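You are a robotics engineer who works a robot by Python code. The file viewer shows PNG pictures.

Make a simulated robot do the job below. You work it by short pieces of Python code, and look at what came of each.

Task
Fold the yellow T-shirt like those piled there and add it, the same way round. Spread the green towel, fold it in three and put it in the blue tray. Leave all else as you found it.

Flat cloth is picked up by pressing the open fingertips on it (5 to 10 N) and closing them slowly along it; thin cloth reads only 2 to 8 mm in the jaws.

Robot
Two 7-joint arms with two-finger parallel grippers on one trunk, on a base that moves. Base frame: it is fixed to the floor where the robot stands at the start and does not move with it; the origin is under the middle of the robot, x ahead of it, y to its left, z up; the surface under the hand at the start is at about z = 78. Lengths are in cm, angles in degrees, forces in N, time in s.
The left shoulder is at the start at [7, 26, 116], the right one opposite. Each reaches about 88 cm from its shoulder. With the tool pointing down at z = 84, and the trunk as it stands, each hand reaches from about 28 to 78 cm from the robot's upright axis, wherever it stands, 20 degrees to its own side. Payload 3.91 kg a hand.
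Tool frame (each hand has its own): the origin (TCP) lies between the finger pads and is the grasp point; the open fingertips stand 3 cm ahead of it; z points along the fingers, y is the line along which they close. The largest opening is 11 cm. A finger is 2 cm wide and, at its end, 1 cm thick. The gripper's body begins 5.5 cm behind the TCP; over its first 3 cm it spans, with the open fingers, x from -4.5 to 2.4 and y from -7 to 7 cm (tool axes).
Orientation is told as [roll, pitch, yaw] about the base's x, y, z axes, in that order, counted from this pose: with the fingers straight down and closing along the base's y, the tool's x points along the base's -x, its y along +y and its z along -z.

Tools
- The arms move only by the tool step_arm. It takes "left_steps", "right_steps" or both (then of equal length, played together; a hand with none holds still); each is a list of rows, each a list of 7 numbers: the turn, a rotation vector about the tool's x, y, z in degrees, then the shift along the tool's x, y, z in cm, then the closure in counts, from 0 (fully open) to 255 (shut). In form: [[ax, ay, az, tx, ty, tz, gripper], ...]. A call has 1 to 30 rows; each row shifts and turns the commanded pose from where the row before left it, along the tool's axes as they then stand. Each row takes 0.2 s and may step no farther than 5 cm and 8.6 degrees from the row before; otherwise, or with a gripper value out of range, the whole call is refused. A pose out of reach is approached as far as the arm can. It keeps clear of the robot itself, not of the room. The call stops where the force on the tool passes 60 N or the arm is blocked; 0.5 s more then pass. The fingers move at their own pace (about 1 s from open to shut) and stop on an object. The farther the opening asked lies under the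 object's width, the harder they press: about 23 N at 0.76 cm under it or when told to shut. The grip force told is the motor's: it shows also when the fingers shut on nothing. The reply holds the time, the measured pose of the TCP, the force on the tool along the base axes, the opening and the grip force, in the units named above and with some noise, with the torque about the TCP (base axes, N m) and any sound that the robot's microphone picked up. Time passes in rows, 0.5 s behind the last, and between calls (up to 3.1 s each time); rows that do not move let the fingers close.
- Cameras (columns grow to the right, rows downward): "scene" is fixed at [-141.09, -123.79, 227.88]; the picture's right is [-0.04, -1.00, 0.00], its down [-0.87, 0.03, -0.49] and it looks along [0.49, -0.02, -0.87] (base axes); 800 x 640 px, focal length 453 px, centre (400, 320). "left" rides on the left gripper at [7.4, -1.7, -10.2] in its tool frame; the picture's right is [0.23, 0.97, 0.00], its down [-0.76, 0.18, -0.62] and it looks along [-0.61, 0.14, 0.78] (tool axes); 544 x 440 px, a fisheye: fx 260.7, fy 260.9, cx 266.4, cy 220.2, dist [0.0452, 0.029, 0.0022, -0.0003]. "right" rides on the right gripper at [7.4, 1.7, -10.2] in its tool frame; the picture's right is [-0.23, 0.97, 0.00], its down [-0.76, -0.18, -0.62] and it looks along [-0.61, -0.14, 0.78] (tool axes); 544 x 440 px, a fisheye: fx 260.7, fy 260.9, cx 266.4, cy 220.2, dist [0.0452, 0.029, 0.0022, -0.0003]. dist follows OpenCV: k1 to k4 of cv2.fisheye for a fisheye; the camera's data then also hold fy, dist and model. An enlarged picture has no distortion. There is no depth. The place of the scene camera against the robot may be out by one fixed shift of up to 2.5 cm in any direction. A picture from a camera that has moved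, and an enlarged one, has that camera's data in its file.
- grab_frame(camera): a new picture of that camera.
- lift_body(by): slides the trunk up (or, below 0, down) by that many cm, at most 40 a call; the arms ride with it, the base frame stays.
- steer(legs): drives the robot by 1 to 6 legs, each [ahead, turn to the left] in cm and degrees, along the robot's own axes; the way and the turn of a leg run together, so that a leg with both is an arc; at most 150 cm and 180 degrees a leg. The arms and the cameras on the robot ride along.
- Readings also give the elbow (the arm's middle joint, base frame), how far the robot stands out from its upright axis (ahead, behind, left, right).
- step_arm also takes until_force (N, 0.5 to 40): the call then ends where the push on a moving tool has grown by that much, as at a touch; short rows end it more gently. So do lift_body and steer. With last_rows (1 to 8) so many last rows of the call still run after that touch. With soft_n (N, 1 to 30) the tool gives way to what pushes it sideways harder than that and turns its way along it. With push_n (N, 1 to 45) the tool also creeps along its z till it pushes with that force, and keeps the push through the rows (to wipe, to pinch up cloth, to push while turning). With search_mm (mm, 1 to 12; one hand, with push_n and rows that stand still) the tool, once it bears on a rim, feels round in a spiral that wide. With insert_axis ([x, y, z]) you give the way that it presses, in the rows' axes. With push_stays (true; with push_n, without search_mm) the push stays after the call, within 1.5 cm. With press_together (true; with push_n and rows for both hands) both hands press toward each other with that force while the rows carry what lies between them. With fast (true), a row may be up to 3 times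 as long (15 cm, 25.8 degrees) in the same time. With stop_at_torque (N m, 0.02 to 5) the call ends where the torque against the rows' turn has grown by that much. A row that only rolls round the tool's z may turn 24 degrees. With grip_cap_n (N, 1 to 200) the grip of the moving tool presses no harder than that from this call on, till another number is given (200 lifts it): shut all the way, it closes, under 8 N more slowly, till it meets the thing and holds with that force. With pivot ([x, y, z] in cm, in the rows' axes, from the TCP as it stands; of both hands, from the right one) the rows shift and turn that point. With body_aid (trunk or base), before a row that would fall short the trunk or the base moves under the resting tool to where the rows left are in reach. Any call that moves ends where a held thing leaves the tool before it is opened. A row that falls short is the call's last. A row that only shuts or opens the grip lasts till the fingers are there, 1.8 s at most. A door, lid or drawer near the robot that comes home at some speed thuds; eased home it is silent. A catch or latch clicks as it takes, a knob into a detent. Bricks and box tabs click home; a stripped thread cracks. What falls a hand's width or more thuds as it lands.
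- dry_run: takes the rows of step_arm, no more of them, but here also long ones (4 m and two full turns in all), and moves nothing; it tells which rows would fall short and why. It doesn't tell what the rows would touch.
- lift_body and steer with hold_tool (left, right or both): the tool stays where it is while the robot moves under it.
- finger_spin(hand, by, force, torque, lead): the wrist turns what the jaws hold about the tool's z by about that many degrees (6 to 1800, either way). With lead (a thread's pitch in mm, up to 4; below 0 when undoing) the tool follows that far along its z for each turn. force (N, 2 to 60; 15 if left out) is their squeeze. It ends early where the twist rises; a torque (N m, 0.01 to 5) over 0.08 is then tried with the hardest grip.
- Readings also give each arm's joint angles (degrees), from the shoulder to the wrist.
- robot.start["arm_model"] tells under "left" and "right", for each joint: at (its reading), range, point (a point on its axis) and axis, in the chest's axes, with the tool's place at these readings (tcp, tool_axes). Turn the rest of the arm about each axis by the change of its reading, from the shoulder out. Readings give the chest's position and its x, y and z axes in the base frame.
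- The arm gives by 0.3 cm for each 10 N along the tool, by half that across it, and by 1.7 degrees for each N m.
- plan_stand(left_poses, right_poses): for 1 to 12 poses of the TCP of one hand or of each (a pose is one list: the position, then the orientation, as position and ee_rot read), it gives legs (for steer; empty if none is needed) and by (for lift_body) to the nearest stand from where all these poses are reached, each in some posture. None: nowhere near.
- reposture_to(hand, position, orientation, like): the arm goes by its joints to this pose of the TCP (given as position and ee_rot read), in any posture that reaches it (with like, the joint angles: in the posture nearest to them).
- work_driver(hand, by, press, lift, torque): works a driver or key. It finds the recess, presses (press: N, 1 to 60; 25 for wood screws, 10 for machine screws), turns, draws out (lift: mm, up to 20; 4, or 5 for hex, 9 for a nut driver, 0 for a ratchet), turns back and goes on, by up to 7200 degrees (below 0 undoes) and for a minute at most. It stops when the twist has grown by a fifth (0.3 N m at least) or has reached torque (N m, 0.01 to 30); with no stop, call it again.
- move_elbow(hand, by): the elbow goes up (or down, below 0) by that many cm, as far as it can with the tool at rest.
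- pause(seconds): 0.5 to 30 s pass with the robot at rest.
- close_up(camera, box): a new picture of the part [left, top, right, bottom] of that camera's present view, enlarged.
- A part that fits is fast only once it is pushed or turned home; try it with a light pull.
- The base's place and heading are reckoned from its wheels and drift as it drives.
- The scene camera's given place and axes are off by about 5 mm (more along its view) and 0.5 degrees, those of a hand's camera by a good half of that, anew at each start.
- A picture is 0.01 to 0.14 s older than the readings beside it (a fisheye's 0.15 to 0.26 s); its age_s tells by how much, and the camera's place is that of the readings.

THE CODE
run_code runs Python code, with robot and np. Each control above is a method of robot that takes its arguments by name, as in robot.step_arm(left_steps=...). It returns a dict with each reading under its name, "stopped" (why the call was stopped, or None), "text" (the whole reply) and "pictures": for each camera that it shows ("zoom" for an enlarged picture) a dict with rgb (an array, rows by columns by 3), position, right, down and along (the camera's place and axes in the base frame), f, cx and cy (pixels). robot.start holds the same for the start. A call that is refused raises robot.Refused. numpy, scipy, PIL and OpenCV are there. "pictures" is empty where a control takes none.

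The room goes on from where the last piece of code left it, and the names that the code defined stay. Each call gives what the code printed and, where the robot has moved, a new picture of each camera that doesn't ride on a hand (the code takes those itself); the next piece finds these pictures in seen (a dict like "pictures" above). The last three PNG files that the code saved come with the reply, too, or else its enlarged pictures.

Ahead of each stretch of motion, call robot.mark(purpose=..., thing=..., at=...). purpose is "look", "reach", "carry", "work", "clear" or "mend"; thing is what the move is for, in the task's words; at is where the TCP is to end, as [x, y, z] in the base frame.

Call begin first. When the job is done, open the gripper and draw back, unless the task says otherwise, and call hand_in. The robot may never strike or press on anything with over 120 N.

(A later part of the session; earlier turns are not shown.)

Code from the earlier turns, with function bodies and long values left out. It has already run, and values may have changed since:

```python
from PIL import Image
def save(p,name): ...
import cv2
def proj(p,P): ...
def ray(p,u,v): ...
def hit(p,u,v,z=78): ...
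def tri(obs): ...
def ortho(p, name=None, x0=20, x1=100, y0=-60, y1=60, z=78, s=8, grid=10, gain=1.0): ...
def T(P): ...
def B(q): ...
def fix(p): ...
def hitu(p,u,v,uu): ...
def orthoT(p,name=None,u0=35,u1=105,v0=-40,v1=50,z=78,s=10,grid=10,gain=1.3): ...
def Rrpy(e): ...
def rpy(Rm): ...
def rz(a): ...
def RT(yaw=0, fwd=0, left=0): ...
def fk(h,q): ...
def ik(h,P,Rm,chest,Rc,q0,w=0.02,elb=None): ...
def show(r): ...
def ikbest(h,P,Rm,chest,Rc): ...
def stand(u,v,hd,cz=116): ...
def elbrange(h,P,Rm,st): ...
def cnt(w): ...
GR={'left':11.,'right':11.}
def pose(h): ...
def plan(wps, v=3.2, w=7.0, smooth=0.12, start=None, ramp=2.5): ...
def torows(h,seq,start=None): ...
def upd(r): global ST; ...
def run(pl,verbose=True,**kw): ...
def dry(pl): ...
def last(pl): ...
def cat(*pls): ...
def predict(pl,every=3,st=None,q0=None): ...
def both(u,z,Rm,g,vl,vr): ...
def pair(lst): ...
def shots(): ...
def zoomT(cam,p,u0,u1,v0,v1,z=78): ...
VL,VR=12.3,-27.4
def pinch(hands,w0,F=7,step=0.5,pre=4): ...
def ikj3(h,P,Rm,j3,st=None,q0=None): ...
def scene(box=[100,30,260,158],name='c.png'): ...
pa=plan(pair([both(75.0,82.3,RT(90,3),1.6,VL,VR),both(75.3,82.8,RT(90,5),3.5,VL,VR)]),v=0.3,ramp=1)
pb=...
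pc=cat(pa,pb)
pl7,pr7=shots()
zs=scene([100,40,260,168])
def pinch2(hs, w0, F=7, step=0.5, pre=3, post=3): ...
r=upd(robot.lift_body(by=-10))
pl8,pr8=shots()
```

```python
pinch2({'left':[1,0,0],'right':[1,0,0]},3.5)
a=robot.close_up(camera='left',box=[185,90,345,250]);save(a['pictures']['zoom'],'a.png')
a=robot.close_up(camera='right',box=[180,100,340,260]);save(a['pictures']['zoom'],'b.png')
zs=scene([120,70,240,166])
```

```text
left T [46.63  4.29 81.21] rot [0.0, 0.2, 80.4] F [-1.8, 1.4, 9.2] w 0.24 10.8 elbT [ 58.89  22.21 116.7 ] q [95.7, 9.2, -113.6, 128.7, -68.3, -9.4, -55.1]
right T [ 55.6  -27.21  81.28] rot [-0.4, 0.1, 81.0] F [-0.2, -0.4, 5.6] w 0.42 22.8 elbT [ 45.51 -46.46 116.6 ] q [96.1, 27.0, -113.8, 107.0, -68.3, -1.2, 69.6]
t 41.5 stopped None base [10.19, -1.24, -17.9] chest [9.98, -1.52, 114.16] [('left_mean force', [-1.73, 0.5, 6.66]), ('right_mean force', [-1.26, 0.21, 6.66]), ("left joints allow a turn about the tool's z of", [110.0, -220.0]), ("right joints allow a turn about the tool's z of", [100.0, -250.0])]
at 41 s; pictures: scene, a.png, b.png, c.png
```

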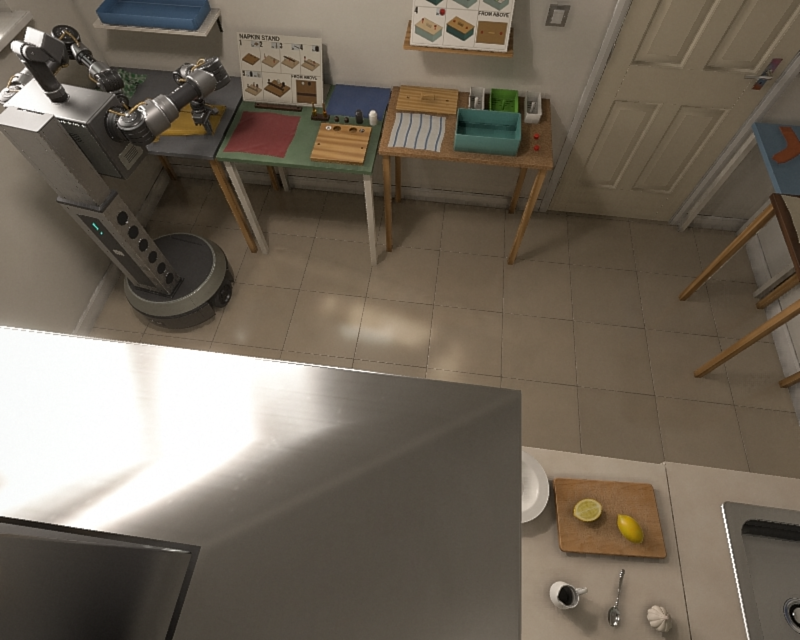

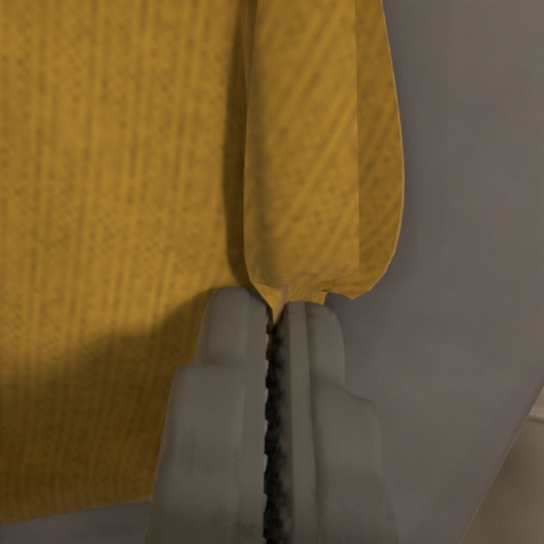

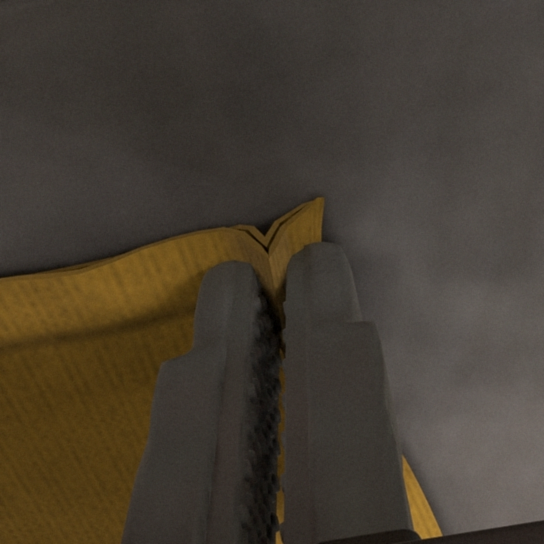

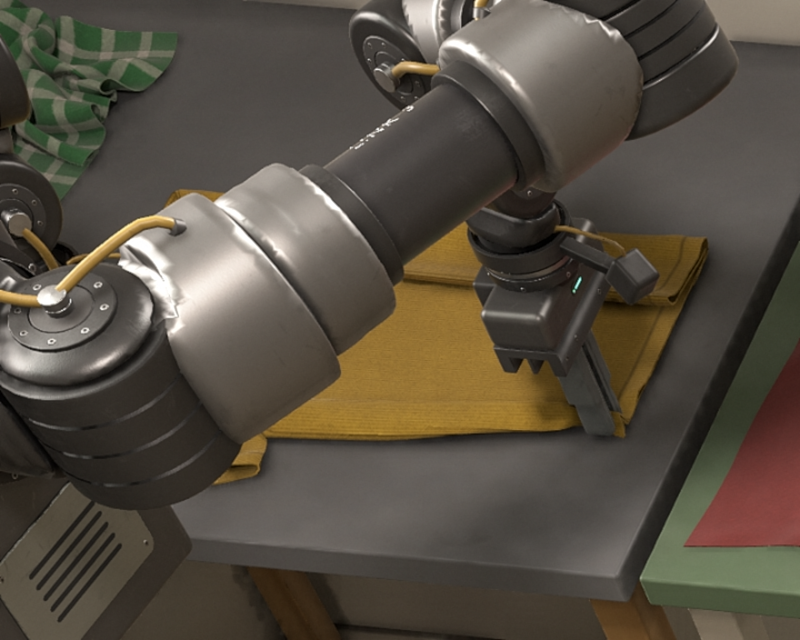

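```python
def tip(P,Rm,g): return (list(np.array(P,float)-3*T(Rm[:,2])),Rm,g)
robot.mark(purpose='work',thing='yellow T-shirt',at=list(map(float,B([70.5,4.3,83.3]))))
wl=[tip([50.5,4.3,84.5],RT(90,-3),0),tip([58.5,4.3,89.8],RT(90,-8),0),tip([66,4.3,86.5],RT(90,-14),0),tip([70,4.3,80.8],RT(90,-20),0)]
wr=[tip([57.2,-27.4,80.7],RT(90,-8),0),tip([60,-27.5,83],RT(90,-18),0),tip([61.8,-27.5,82],RT(90,-28),0),tip([61.5,-27.5,80.2],RT(90,-35),0)]
pf=plan({'left':wl,'right':wr},v=1.6,smooth=.25);dry(pf);predict(pf,5)
```

```text
22 rows: right hand would fall short: row 18, 19, 20, 21 (row 18: joint 3, 5 at its end (1 is at the shoulder); short by 0.4 cm and 2.0 degrees; the last pose is in reach with the trunk moved by 10.0 cm; with body_aid the robot looks for a place from which the rows are in reach)
l 0 [47.   4.3 81.7] [  96.   10. -113.  128.  -68.   -8.  -56.] err 0.0 elb [ 59.  23. 117.] wr [ 47.   4. 101.]
l 5 [51.5  4.3 87.8] [ 104.   15. -109.  122.  -69.    7.  -65.] err 0.0 elb [ 58.  26. 122.] wr [ 53.   4. 107.]
l 10 [58.2  4.3 91.8] [ 108.   16. -110.  106.  -70.   20.  -82.] err 0.0 elb [ 57.  27. 125.] wr [ 61.   4. 111.]
l 15 [65.6  4.3 89.7] [ 105.   11. -118.   81.  -71.   32. -102.] err 0.0 elb [ 58.  23. 123.] wr [ 70.   4. 108.]
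l 20 [70.7  4.3 84.1] [  98.   -1. -135.   52.  -68.   51. -119.] err 0.0 elb [ 58.  16. 117.] wr [ 77.   4. 102.]
l 21 [71.   4.3 83.6] [  97.   -3. -137.   49.  -67.   53. -120.] err 0.0 elb [ 58.  15. 117.] wr [ 78.   4. 101.]
r 0 [ 55.8 -27.2  81.5] [  96.   27. -114.  106.  -69.    0.   69.] err 0.0 elb [ 45. -46. 117.] wr [ 56. -27. 100.]
r 5 [ 57.9 -27.4  83.8] [  98.   23. -114.   94.  -73.   14.   62.] err 0.0 elb [ 47. -44. 118.] wr [ 61. -27. 103.]
r 10 [ 60.6 -27.5  85.5] [ 100.   15. -118.   76.  -78.   28.   49.] err 0.0 elb [ 49. -39. 119.] wr [ 66. -27. 104.]
r 15 [ 62.8 -27.5  84.8] [  97.   -0. -137.   49.  -83.   52.   29.] err 0.0 elb [ 51. -30. 117.] wr [ 71. -28. 102.]
r 20 [ 63.2 -27.5  82.8] [  94.   -5. -147.   45.  -84.   62.   25.] err 2.5 elb [ 51. -28. 114.] wr [ 71. -27.  99.]
r 21 [ 63.2 -27.5  82.7] [  94.   -5. -147.   45.  -84.   62.   25.] err 2.7 elb [ 51. -28. 114.] wr [ 71. -27.  99.]
at 41 s; pictures: scene
```

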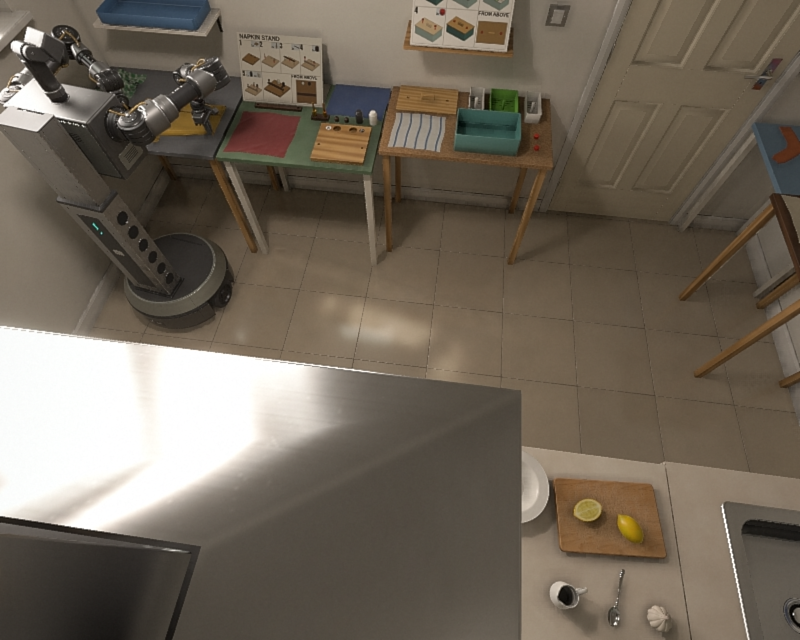

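```python
for fw in (-25,-30,-35):
    for lf in (-15,-8,0,8,15):
        P,Rm,_=tip([61.5,-27.5,80.2],RT(90,fw,lf),0);P2,Rm2,_=tip([64,-27.5,82.5],RT(90,fw+5,lf),0)
        print(fw,lf,ikj3('right',B(P),Rm,-135)[:2],ikj3('right',B(P2),Rm2,-135)[1])
```

```text
-25 -15 (array([  96.,   -8., -142.,   50.,  -84.,   44.,   34.]), np.float64(0.0)) 0.0
-25 -8 (array([  95.,   -3., -136.,   50.,  -84.,   44.,   32.]), np.float64(0.0)) 0.0
-25 0 (array([  96.,    2., -135.,   54.,  -78.,   48.,   35.]), np.float64(0.0)) 0.0
-25 8 (array([  97.,    7., -135.,   58.,  -70.,   52.,   40.]), np.float64(0.0)) 0.0
-25 15 (array([  98.,   11., -135.,   60.,  -63.,   55.,   43.]), np.float64(0.0)) 0.0
-30 -15 (array([  95.,  -10., -147.,   49.,  -84.,   50.,   31.]), np.float64(1.7)) 1.3
-30 -8 (array([  94.,   -8., -147.,   45.,  -84.,   55.,   27.]), np.float64(1.0)) 0.7
-30 0 (array([  93.,   -5., -147.,   41.,  -84.,   61.,   23.]), np.float64(0.5)) 0.2
-30 8 (array([  94.,   -2., -147.,   43.,  -77.,   67.,   28.]), np.float64(0.0)) 0.0
-30 15 (array([  93.,    3., -143.,   44.,  -76.,   68.,   28.]), np.float64(0.0)) 0.0
-35 -15 (array([  96.,   -9., -147.,   53.,  -84.,   52.,   31.]), np.float64(3.9)) 3.6
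-35 -8 (array([  95.,   -7., -147.,   49.,  -84.,   57.,   28.]), np.float64(3.3)) 3.0
-35 0 (array([  94.,   -5., -147.,   45.,  -84.,   62.,   25.]), np.float64(2.7)) 2.4
-35 8 (array([  94.,   -1., -147.,   45.,  -79.,   68.,   27.]), np.float64(2.3)) 1.9
-35 15 (array([  94.,    2., -147.,   47.,  -71.,   73.,   33.]), np.float64(1.7)) 1.4
at 41 s; pictures: none, as the robot has not moved
```

```python
wl=[tip([50.5,4.3,84.5],RT(90,-3),0),tip([58.5,4.3,89.8],RT(90,-8),0),tip([66,4.3,86.5],RT(90,-13),0),tip([70,4.3,80.8],RT(90,-16),0)]
wr=[tip([57.2,-27.4,80.7],RT(90,-6),0),tip([60,-27.5,83],RT(90,-14),0),tip([62.2,-27.5,82],RT(90,-22),0),tip([62.2,-27.5,80.2],RT(90,-26),0)]
pf=plan({'left':wl,'right':wr},v=1.6,smooth=.25);dry(pf)
run(pf)
pl9,pr9=shots();save(pl9,'a.png');save(pr9,'b.png');zs=scene([120,70,240,166])
```

```text
22 rows: every row is in reach
left T [70.95  4.31 83.41] rot [15.7, -0.5, 80.7] F [-0.3, 0.0, 0.0] w 0.24 10.5 elbT [ 58.17  17.32 117.  ] q [97.4, 1.1, -128.2, 55.0, -70.0, 41.1, -117.8]
right T [ 63.62 -27.54  82.56] rot [26.3, 0.0, 80.5] F [0.2, 0.0, 0.3] w 0.4 23.3 elbT [ 51.   -29.24 115.7 ] q [96.2, -2.1, -143.5, 49.2, -75.0, 56.1, 34.1]
t 46.3 stopped None base [10.19, -1.24, -17.9] chest [10.1, -1.53, 114.08] [("left joints allow a turn about the tool's z of", [70.0, -300.0]), ("right joints allow a turn about the tool's z of", [140.0, -210.0])]
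at 47 s; pictures: scene, a.png, b.png, c.png
```

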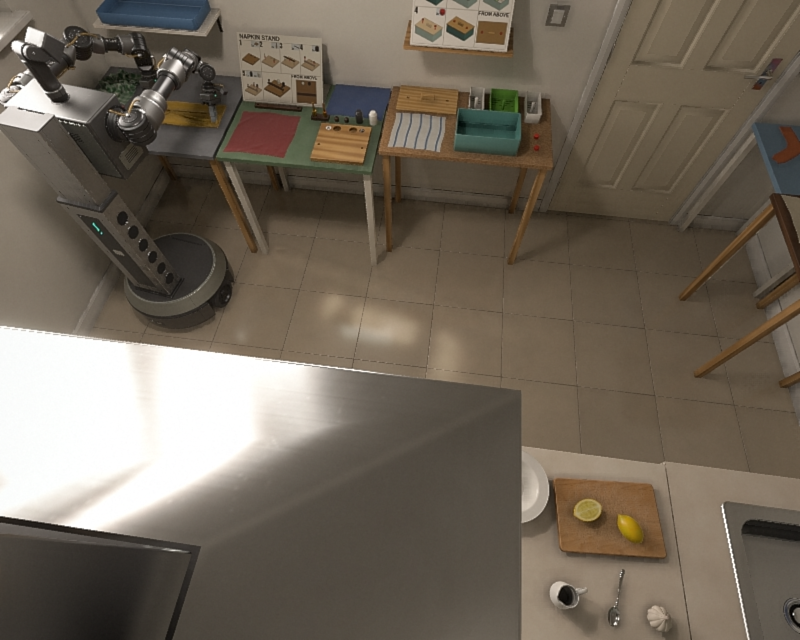

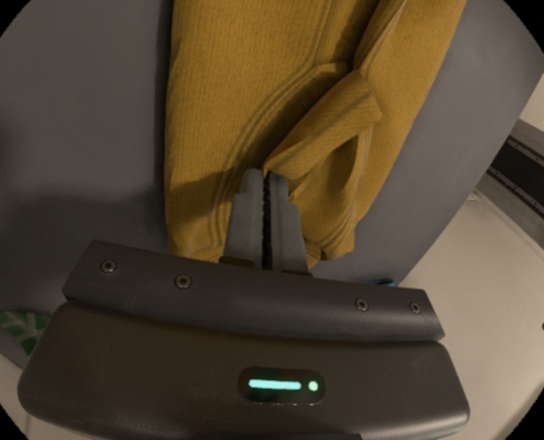

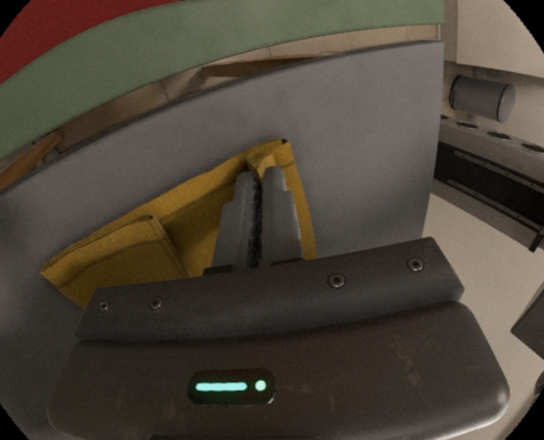

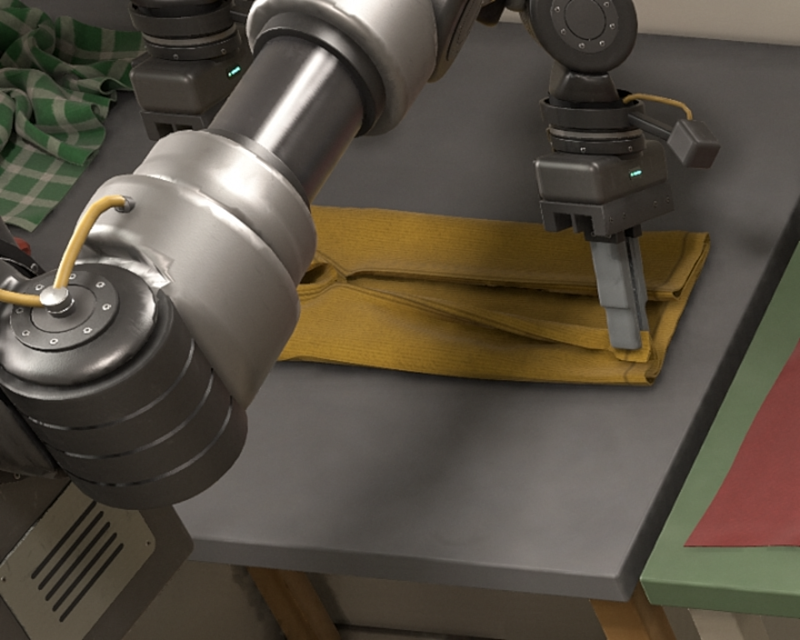

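```python
orthoT(pl9,'a.png',50,85,-15,20,s=20,grid=5,z=79)
orthoT(zs,'b.png',50,85,-35,5,s=20,grid=5,z=78.8)
a=robot.close_up(camera='left',box=[220,20,440,280]);save(a['pictures']['zoom'],'c.png')
```

```text
at 50 s; pictures: a.png, b.png, c.png
```

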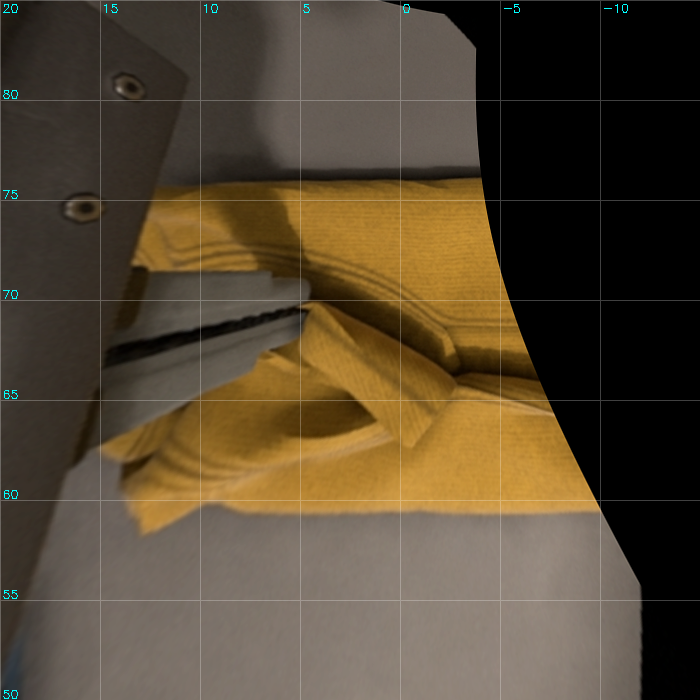

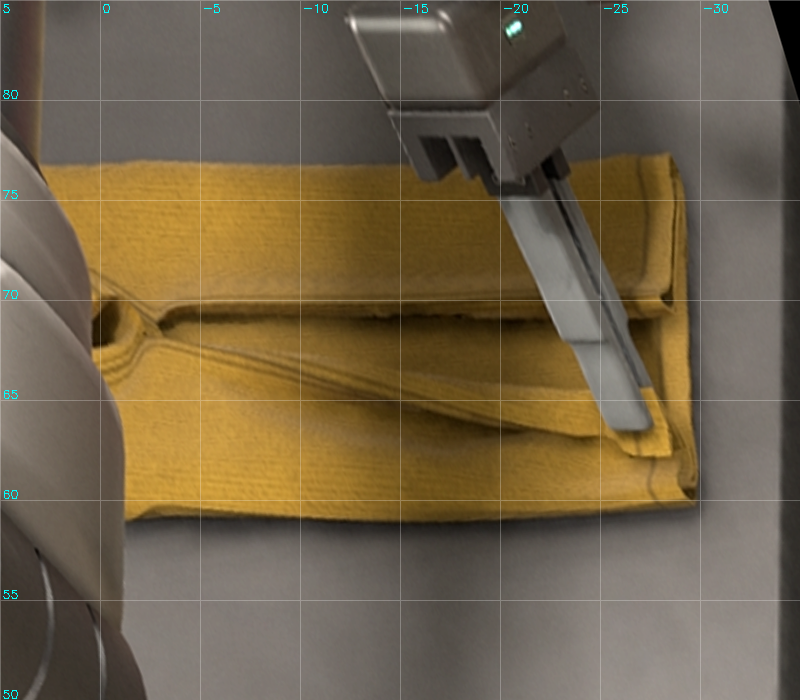

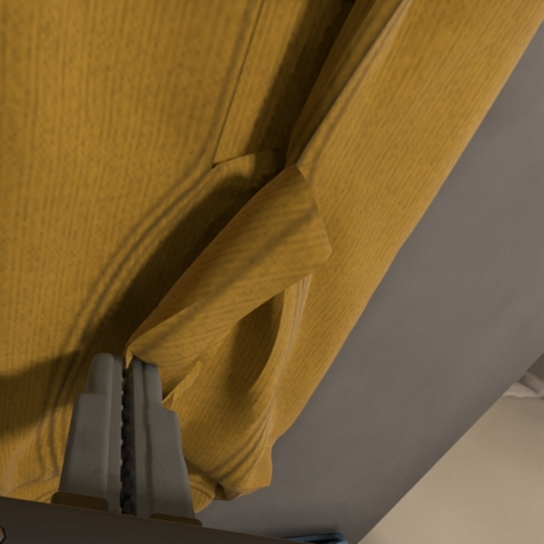

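```python
robot.mark(purpose='clear',thing='yellow T-shirt',at=list(map(float,B([72,4.3,90]))))
wl=[tip([70.6,4.3,80.8],RT(90,-14),2.2),tip([73,4.1,80.8],RT(90,-8),2.6),tip([76,4,81.2],RT(90,0),2.6)]
wr=[tip([62.8,-27.5,80.3],RT(90,-24),2.2),tip([65,-27.5,80.3],RT(90,-17),2.6),tip([67.5,-27.5,80.8],RT(90,-10),2.6)]
pa=plan({'left':wl,'right':wr},v=0.7,w=3,smooth=.2,ramp=1.5)
pb=plan({'left':[tip([75.5,3.5,85],RT(90,5),3),tip([70,0,90],RT(95,8),3.5)],'right':[tip([68.5,-27.5,85],RT(90,-3),3),tip([70,-27.5,90],RT(100,5),3.5)]},v=2.5,start=last(pa),smooth=.25)
pc=cat(pa,pb);dry(pc);predict(pc,4)
```

```text
16 rows: every row is in reach
l 0 [71.2  4.3 83.6] [  98.    2. -127.   56.  -70.   40. -117.] err 0.0 elb [ 58.  18. 117.] wr [ 76.   4. 102.]
l 4 [73.7  4.1 83.8] [  98.    3. -126.   58.  -66.   32. -115.] err 0.0 elb [ 58.  19. 118.] wr [ 76.   4. 103.]
l 8 [76.   4.  84.2] [  99.    4. -125.   59.  -64.   25. -113.] err 0.0 elb [ 58.  19. 118.] wr [ 76.   4. 103.]
l 12 [73.   2.1 90. ] [ 106.    8. -119.   77.  -66.   15.  -99.] err 0.0 elb [ 58.  21. 123.] wr [ 71.   2. 109.]
l 15 [69.6  0.  93. ] [ 109.    7. -114.   85.  -69.   13.  -88.] err 0.0 elb [ 57.  21. 125.] wr [ 67.   0. 112.]
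r 0 [ 63.9 -27.5  82.9] [  97.   -1. -141.   51.  -75.   53.   35.] err 0.0 elb [ 51. -30. 116.] wr [ 72. -28. 100.]
r 4 [ 66.1 -27.5  83.2] [  99.    4. -133.   57.  -71.   41.   42.] err 0.0 elb [ 50. -33. 118.] wr [ 71. -27. 101.]
r 8 [ 68.  -27.5  83.8] [  99.    6. -130.   60.  -68.   34.   45.] err 0.0 elb [ 50. -34. 118.] wr [ 71. -27. 102.]
r 12 [ 69.1 -27.5  90. ] [ 107.   13. -124.   73.  -65.   24.   48.] err 0.0 elb [ 48. -38. 124.] wr [ 69. -27. 109.]
r 15 [ 69.7 -27.5  93. ] [ 111.   15. -124.   78.  -63.   21.   45.] err 0.0 elb [ 47. -39. 126.] wr [ 68. -27. 112.]
at 50 s; pictures: scene
```

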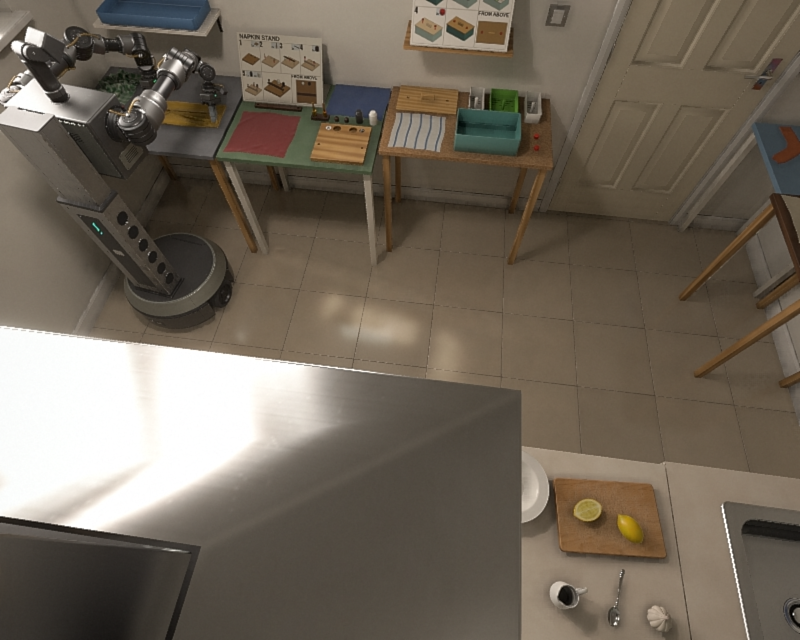

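```python
def openrow(ws):
    return {h:[(pose(h)[0],pose(h)[1],w)] for h,w in ws.items()}
po=openrow({'left':1.8,'right':1.8})
pa=plan({'left':wl,'right':wr},v=0.8,w=3,smooth=.2,ramp=1.5,start=last(po))
pb=plan({'left':[tip([75.5,3.5,85],RT(90,5),3),tip([70,0,90],RT(95,8),3.5)],'right':[tip([68.5,-27.5,85],RT(90,-3),3),tip([70,-27.5,90],RT(100,5),3.5)]},v=2.5,start=last(pa),smooth=.25)
run(cat(po,pa,pb))
pl10,pr10=shots();zs=scene([120,70,240,166])
orthoT(pl10,'a.png',50,85,-35,25,s=14,grid=5,z=79);orthoT(pr10,'b.png',50,85,-35,25,s=14,grid=5,z=79)
save(zs,'c.png')
```

```text
left T [69.68  0.03 92.96] rot [-7.6, 0.9, 85.7] F [0.1, 0.3, -0.2] w 3.54 0.1 elbT [ 57.19  21.42 125.2 ] q [109.0, 7.6, -113.7, 85.2, -69.7, 12.8, -88.8]
right T [ 69.78 -27.53  92.97] rot [-4.8, 0.7, 90.7] F [0.3, -0.2, 0.0] w 3.46 0.2 elbT [ 47.17 -39.29 125.3 ] q [110.0, 15.2, -121.1, 77.1, -65.8, 20.6, 43.6]
t 56.6 stopped None base [10.19, -1.24, -17.9] chest [10.12, -1.58, 114.08] [("left joints allow a turn about the tool's z of", [100.0, -260.0]), ("right joints allow a turn about the tool's z of", [130.0, -230.0])]
at 57 s; pictures: scene, a.png, b.png, c.png
```

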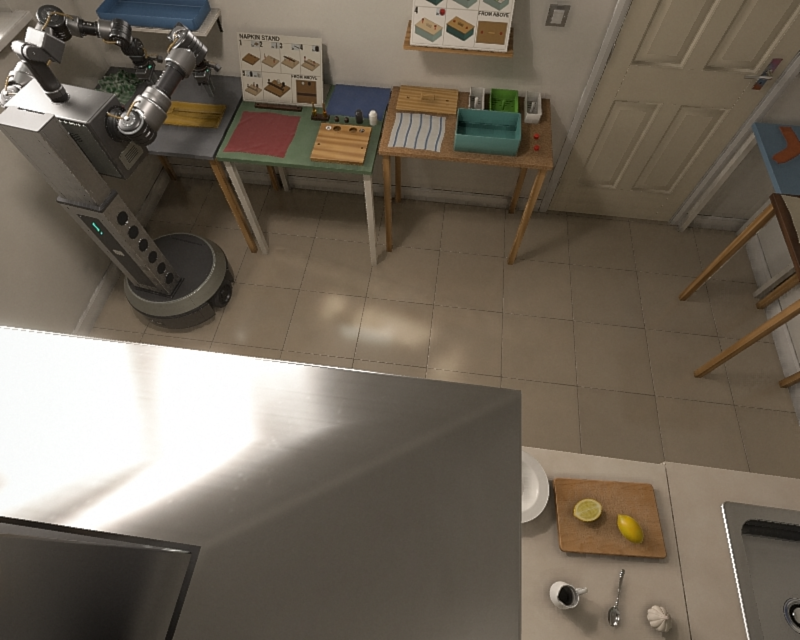

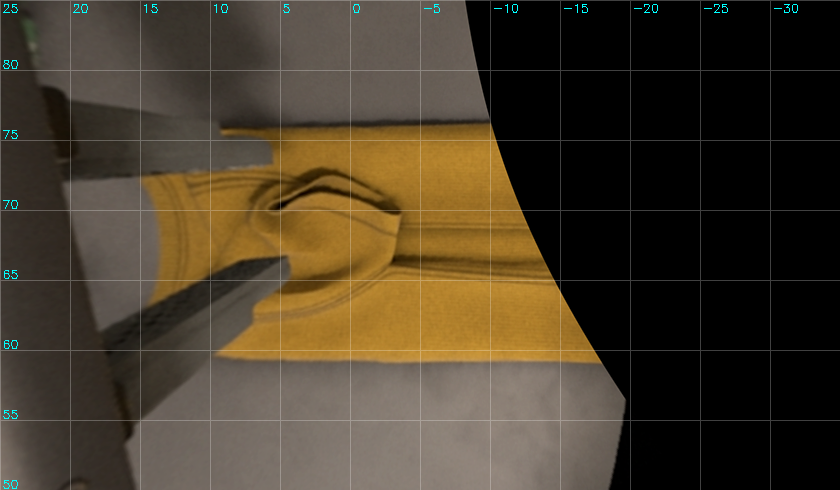

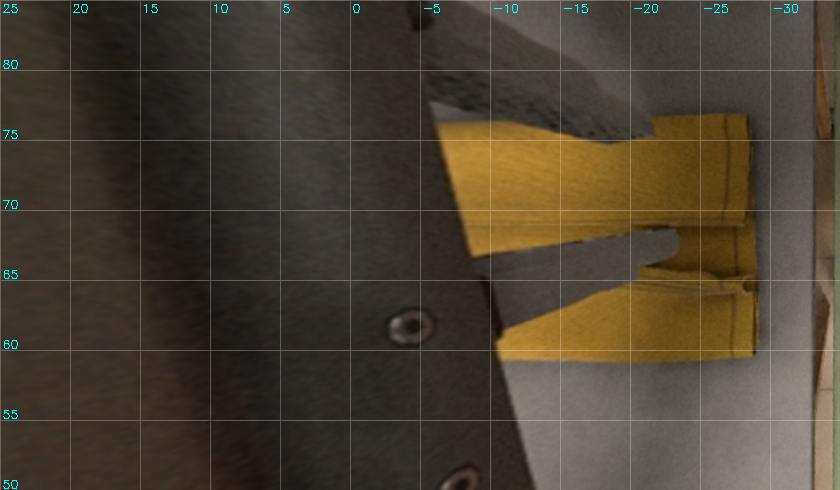

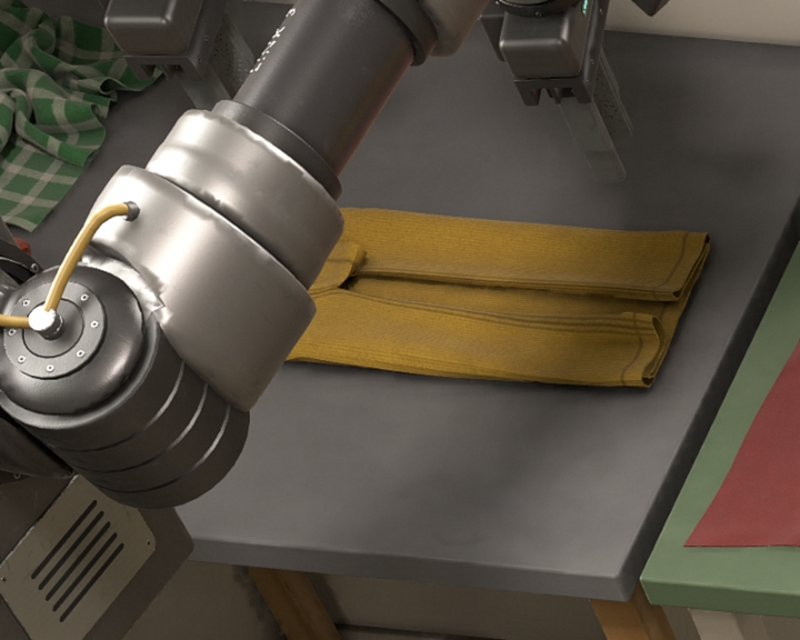

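```python
zl=zoomT('left',pl10,56,79,-6,18,79);save(zl,'a.png')
zr=zoomT('right',pr10,56,79,-31,-15,79);save(zr,'b.png');save(pl10,'c.png')
```

```text
at 57 s; pictures: a.png, b.png, c.png
```

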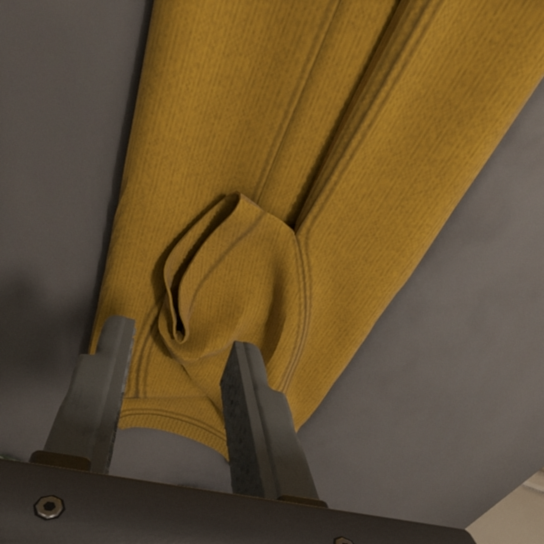

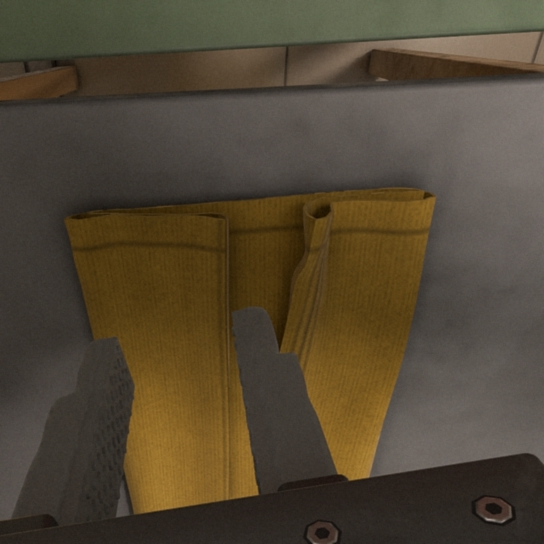

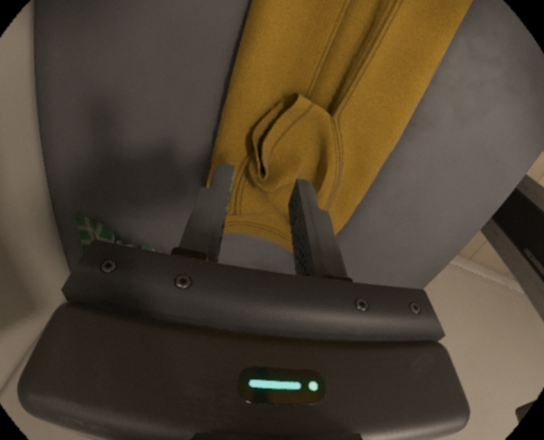

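```python
wl=[tip([65,2.6,84.5],RT(170,0),2),tip([65.3,2.7,79.9],RT(180,0),2),tip([70,3.1,79.5],RT(180,0),2),tip([74.3,3.5,79.4],RT(180,0),2)]
wr=[tip([71,-27.5,88],RT(165,8),3.8),tip([72,-27.5,87],RT(180,8),3.8),tip([72,-27.5,87],RT(180,8),3.8),tip([72,-27.5,87],RT(180,8),3.8)]
pa=plan({'left':wl[:2],'right':wr[:2]},v=2.5,w=8,smooth=.15)
pb=plan({'left':wl[2:],'right':wr[2:]},v=1.1,start=last(pa),ramp=1.5)
pc=plan({'left':[tip([74.3,3.3,82.5],RT(180,3),2),tip([68,-2,88],RT(180,10),3.8)],'right':[wr[-1],wr[-1]]},v=2.8,start=last(pb),ramp=1.5)
pp_=cat(pa,pb,pc);dry(pp_);predict(pp_,5)
```

```text
28 rows: every row is in reach
l 0 [69.5  0.1 92.7] [ 109.    8. -113.   85.  -70.   13.  -86.] err 0.0 elb [ 57.  21. 125.] wr [ 67.   0. 112.]
l 5 [67.1  1.4 90. ] [ 103.   10. -109.   88.  -75.   10.  -48.] err 0.0 elb [ 58.  23. 122.] wr [ 66.   1. 109.]
l 10 [65.1  2.6 85.8] [  96.   13. -105.   90.  -77.    6.  -11.] err 0.0 elb [ 59.  25. 117.] wr [ 65.   3. 105.]
l 15 [68.2  2.9 82.7] [  93.   12. -107.   80.  -74.    6.  -12.] err 0.0 elb [ 59.  24. 115.] wr [ 68.   3. 102.]
l 20 [73.6  3.4 82.4] [  93.    8. -111.   63.  -73.   12.  -24.] err 0.0 elb [ 59.  21. 115.] wr [ 74.   3. 101.]
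l 25 [70.2  0.1 88.7] [ 100.    9. -106.   80.  -76.    5.   -9.] err 0.0 elb [ 59.  22. 120.] wr [ 68.   0. 108.]
l 27 [67.5 -2.  91. ] [ 102.    7. -103.   87.  -78.    2.   -1.] err 0.0 elb [ 58.  21. 121.] wr [ 64.  -2. 110.]
r 0 [ 69.8 -27.5  92.9] [ 110.   15. -122.   77.  -65.   21.   41.] err 0.0 elb [ 47. -39. 125.] wr [ 68. -28. 112.]
r 5 [ 70.2 -27.5  91.9] [ 112.   14. -128.   79.  -58.   21.   12.] err 0.0 elb [ 47. -39. 126.] wr [ 68. -27. 111.]
r 10 [ 70.9 -27.5  90.6] [ 113.   12. -135.   80.  -50.   22.  -19.] err 0.0 elb [ 47. -38. 127.] wr [ 68. -27. 109.]
r 15 [ 71.6 -27.5  90. ] [ 113.   11. -137.   78.  -47.   23.  -28.] err 0.0 elb [ 48. -37. 126.] wr [ 69. -27. 109.]
r 20 [ 71.6 -27.5  90. ] [ 113.   11. -137.   78.  -47.   23.  -28.] err 0.0 elb [ 48. -37. 126.] wr [ 69. -27. 109.]
r 25 [ 71.6 -27.5  90. ] [ 113.   11. -137.   78.  -47.   23.  -28.] err 0.0 elb [ 48. -37. 126.] wr [ 69. -27. 109.]
r 27 [ 71.6 -27.5  90. ] [ 113.   11. -137.   78.  -47.   23.  -28.] err 0.0 elb [ 48. -37. 126.] wr [ 69. -27. 109.]
at 57 s; pictures: scene
```

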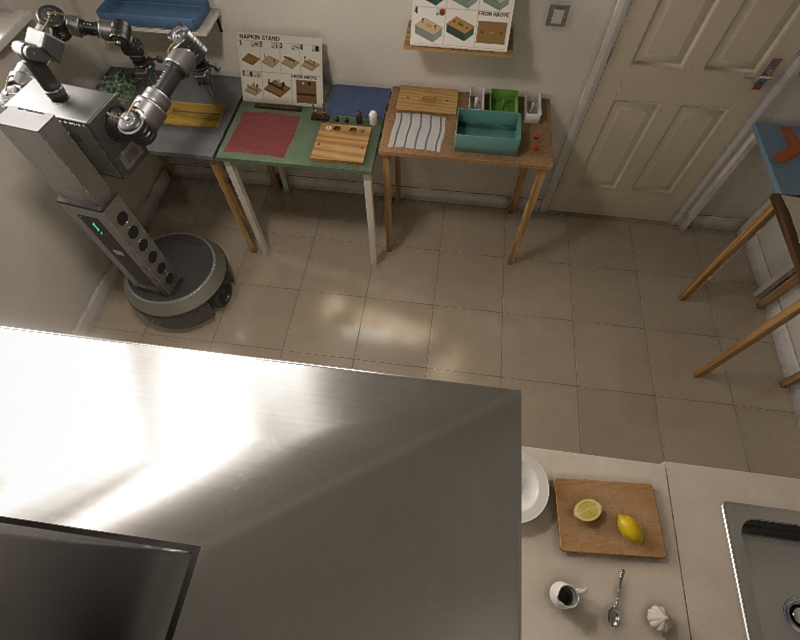

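```python
robot.mark(purpose='work',thing='yellow T-shirt',at=list(map(float,B([74.3,3.5,82.4]))))
run(pp_)
pl11,pr11=shots();zs=scene([120,70,240,166])
save(pl11,'a.png');save(pr11,'b.png');orthoT(pl11,'c.png',50,85,-35,25,s=14,grid=5,z=79)
```

```text
left T [67.46 -1.97 90.92] rot [-0.1, 10.1, 170.8] F [-0.1, 0.1, 0.0] w 3.84 0.1 elbT [ 57.33  19.93 124.1 ] q [107.3, 5.4, -112.9, 89.5, -69.4, 7.3, 2.6]
right T [ 71.62 -27.53  89.96] rot [0.2, 8.0, 170.6] F [0.3, -0.1, 0.3] w 3.77 0.0 elbT [ 47.83 -38.37 124.  ] q [108.4, 13.4, -126.3, 75.6, -58.2, 18.3, -34.3]
t 62.9 stopped None base [10.19, -1.24, -17.9] chest [10.1, -1.58, 113.98] [("left joints allow a turn about the tool's z of", [190.0, -170.0]), ("right joints allow a turn about the tool's z of", [220.0, -150.0])]
at 63 s; pictures: scene, a.png, b.png, c.png
```

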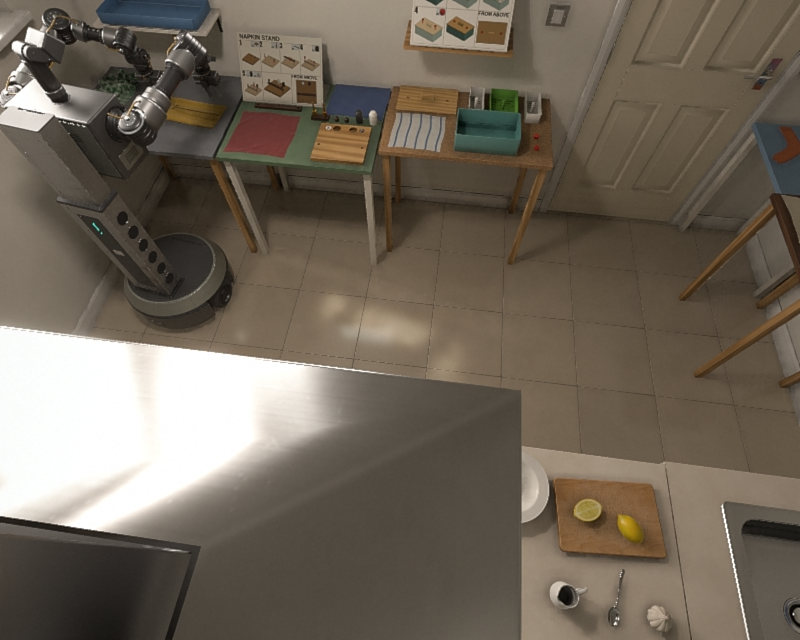

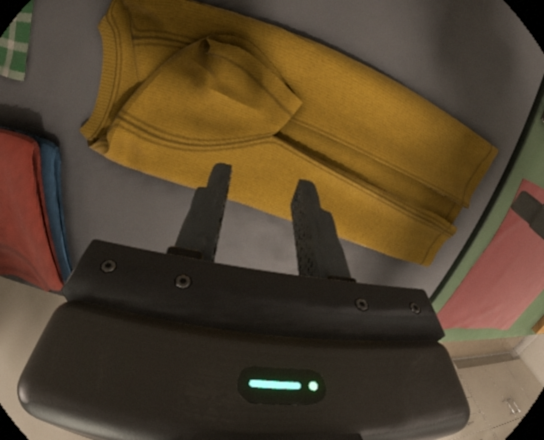

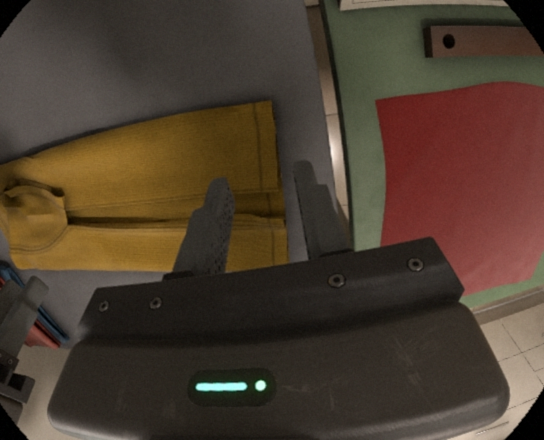

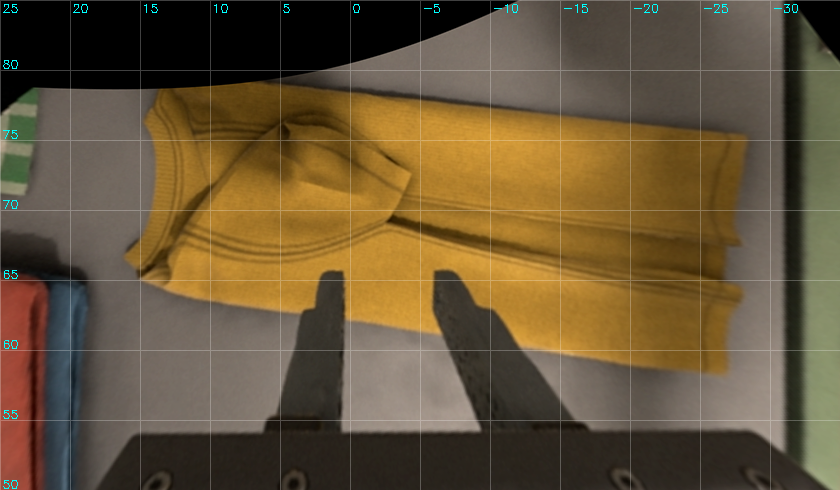

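```python
zl=zoomT('left',pl11,60,82,-6,18,79);save(zl,'a.png')
orthoT(pr11,'b.png',50,85,-35,25,s=14,grid=5,z=79,gain=2)
im=zs['rgb'].copy()
P,Rm=pose('right')
for q in [(0,0,0),(0,0,3),(7.4,1.7,-10.2),(10,1.7,-10.2),(10,1.7,-13),(0,0,-19),(0,7,-5.5),(0,-7,-5.5)]:
    uv=proj(zs,P+Rm@np.array(q));cv2.circle(im,(int(uv[0]),int(uv[1])),3,(255,0,0),-1)
zs_=scene([120,30,240,126],'c.png');im=zs_['rgb'].copy()
for q in [(0,0,0),(0,0,3),(7.4,1.7,-10.2),(10,1.7,-10.2),(10,1.7,-13),(0,0,-19),(0,7,-5.5),(0,-7,-5.5)]:
    uv=proj(zs_,P+Rm@np.array(q));cv2.circle(im,(int(uv[0]),int(uv[1])),3,(255,0,0),-1)
Image.fromarray(im).save('c.png')
```

```text
at 63 s; pictures: a.png, b.png, c.png
```

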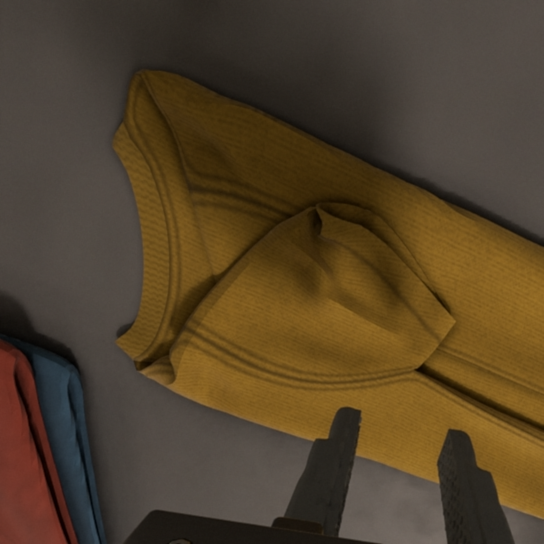

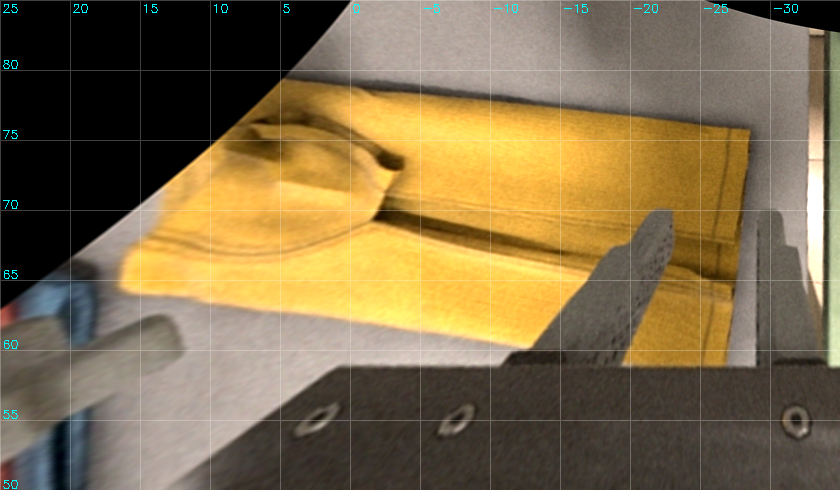

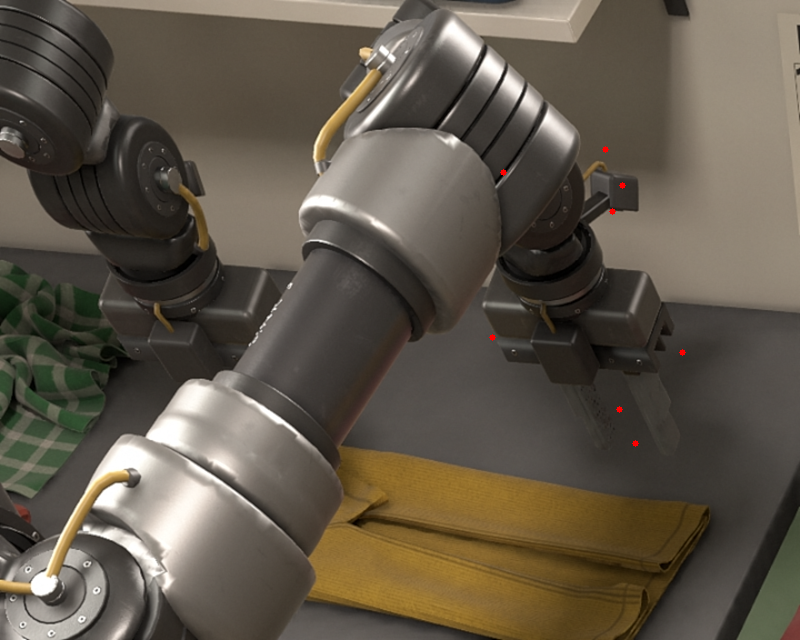

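```python
for n,uv,zz in [('far sh',(140,70),78.8),('far sh2',(170,73),78.8),('near sh',(170,388),78.8),('near sh2',(137,368),78.8),('collar far',(113,143),78.5),('collar near',(117,340),78.5),('neck dip',(142,240),78.4),('near mid',(300,440),78.6),('far mid',(400,180),78.6),('near',(520,510),78.6),('far',(540,245),78.6)]:
    print(n,T(hit(zl,*uv,zz)))
zr=zoomT('right',pr11,56,79,-31,-15,79);orthoT(zr,'a.png',54,80,-34,-10,s=26,grid=2,z=78.6,gain=2.2)
zl_=zoomT('left',pl11,56,79,-31,-15,79);orthoT(zl_,'b.png',54,80,-34,-10,s=26,grid=2,z=78.6,gain=2)
orthoT(zs_,'c.png',54,80,-34,-10,s=26,grid=2,z=78.6,gain=2)
```

```text
far sh [79.39 13.16 78.8 ]
far sh2 [79.63 11.83 78.8 ]
near sh [64.27 13.26 78.8 ]
near sh2 [65.17 15.19 78.8 ]
collar far [76.46 14.99 78.5 ]
collar near [66.62 16.36 78.5 ]
neck dip [72.51 14.19 78.4 ]
near mid [62.25  4.5  78.6 ]
far mid [78.48  0.47 78.6 ]
near [ 59.74 -14.34  78.6 ]
far [77.57 -8.2  78.6 ]
at 63 s; pictures: a.png, b.png, c.png
```

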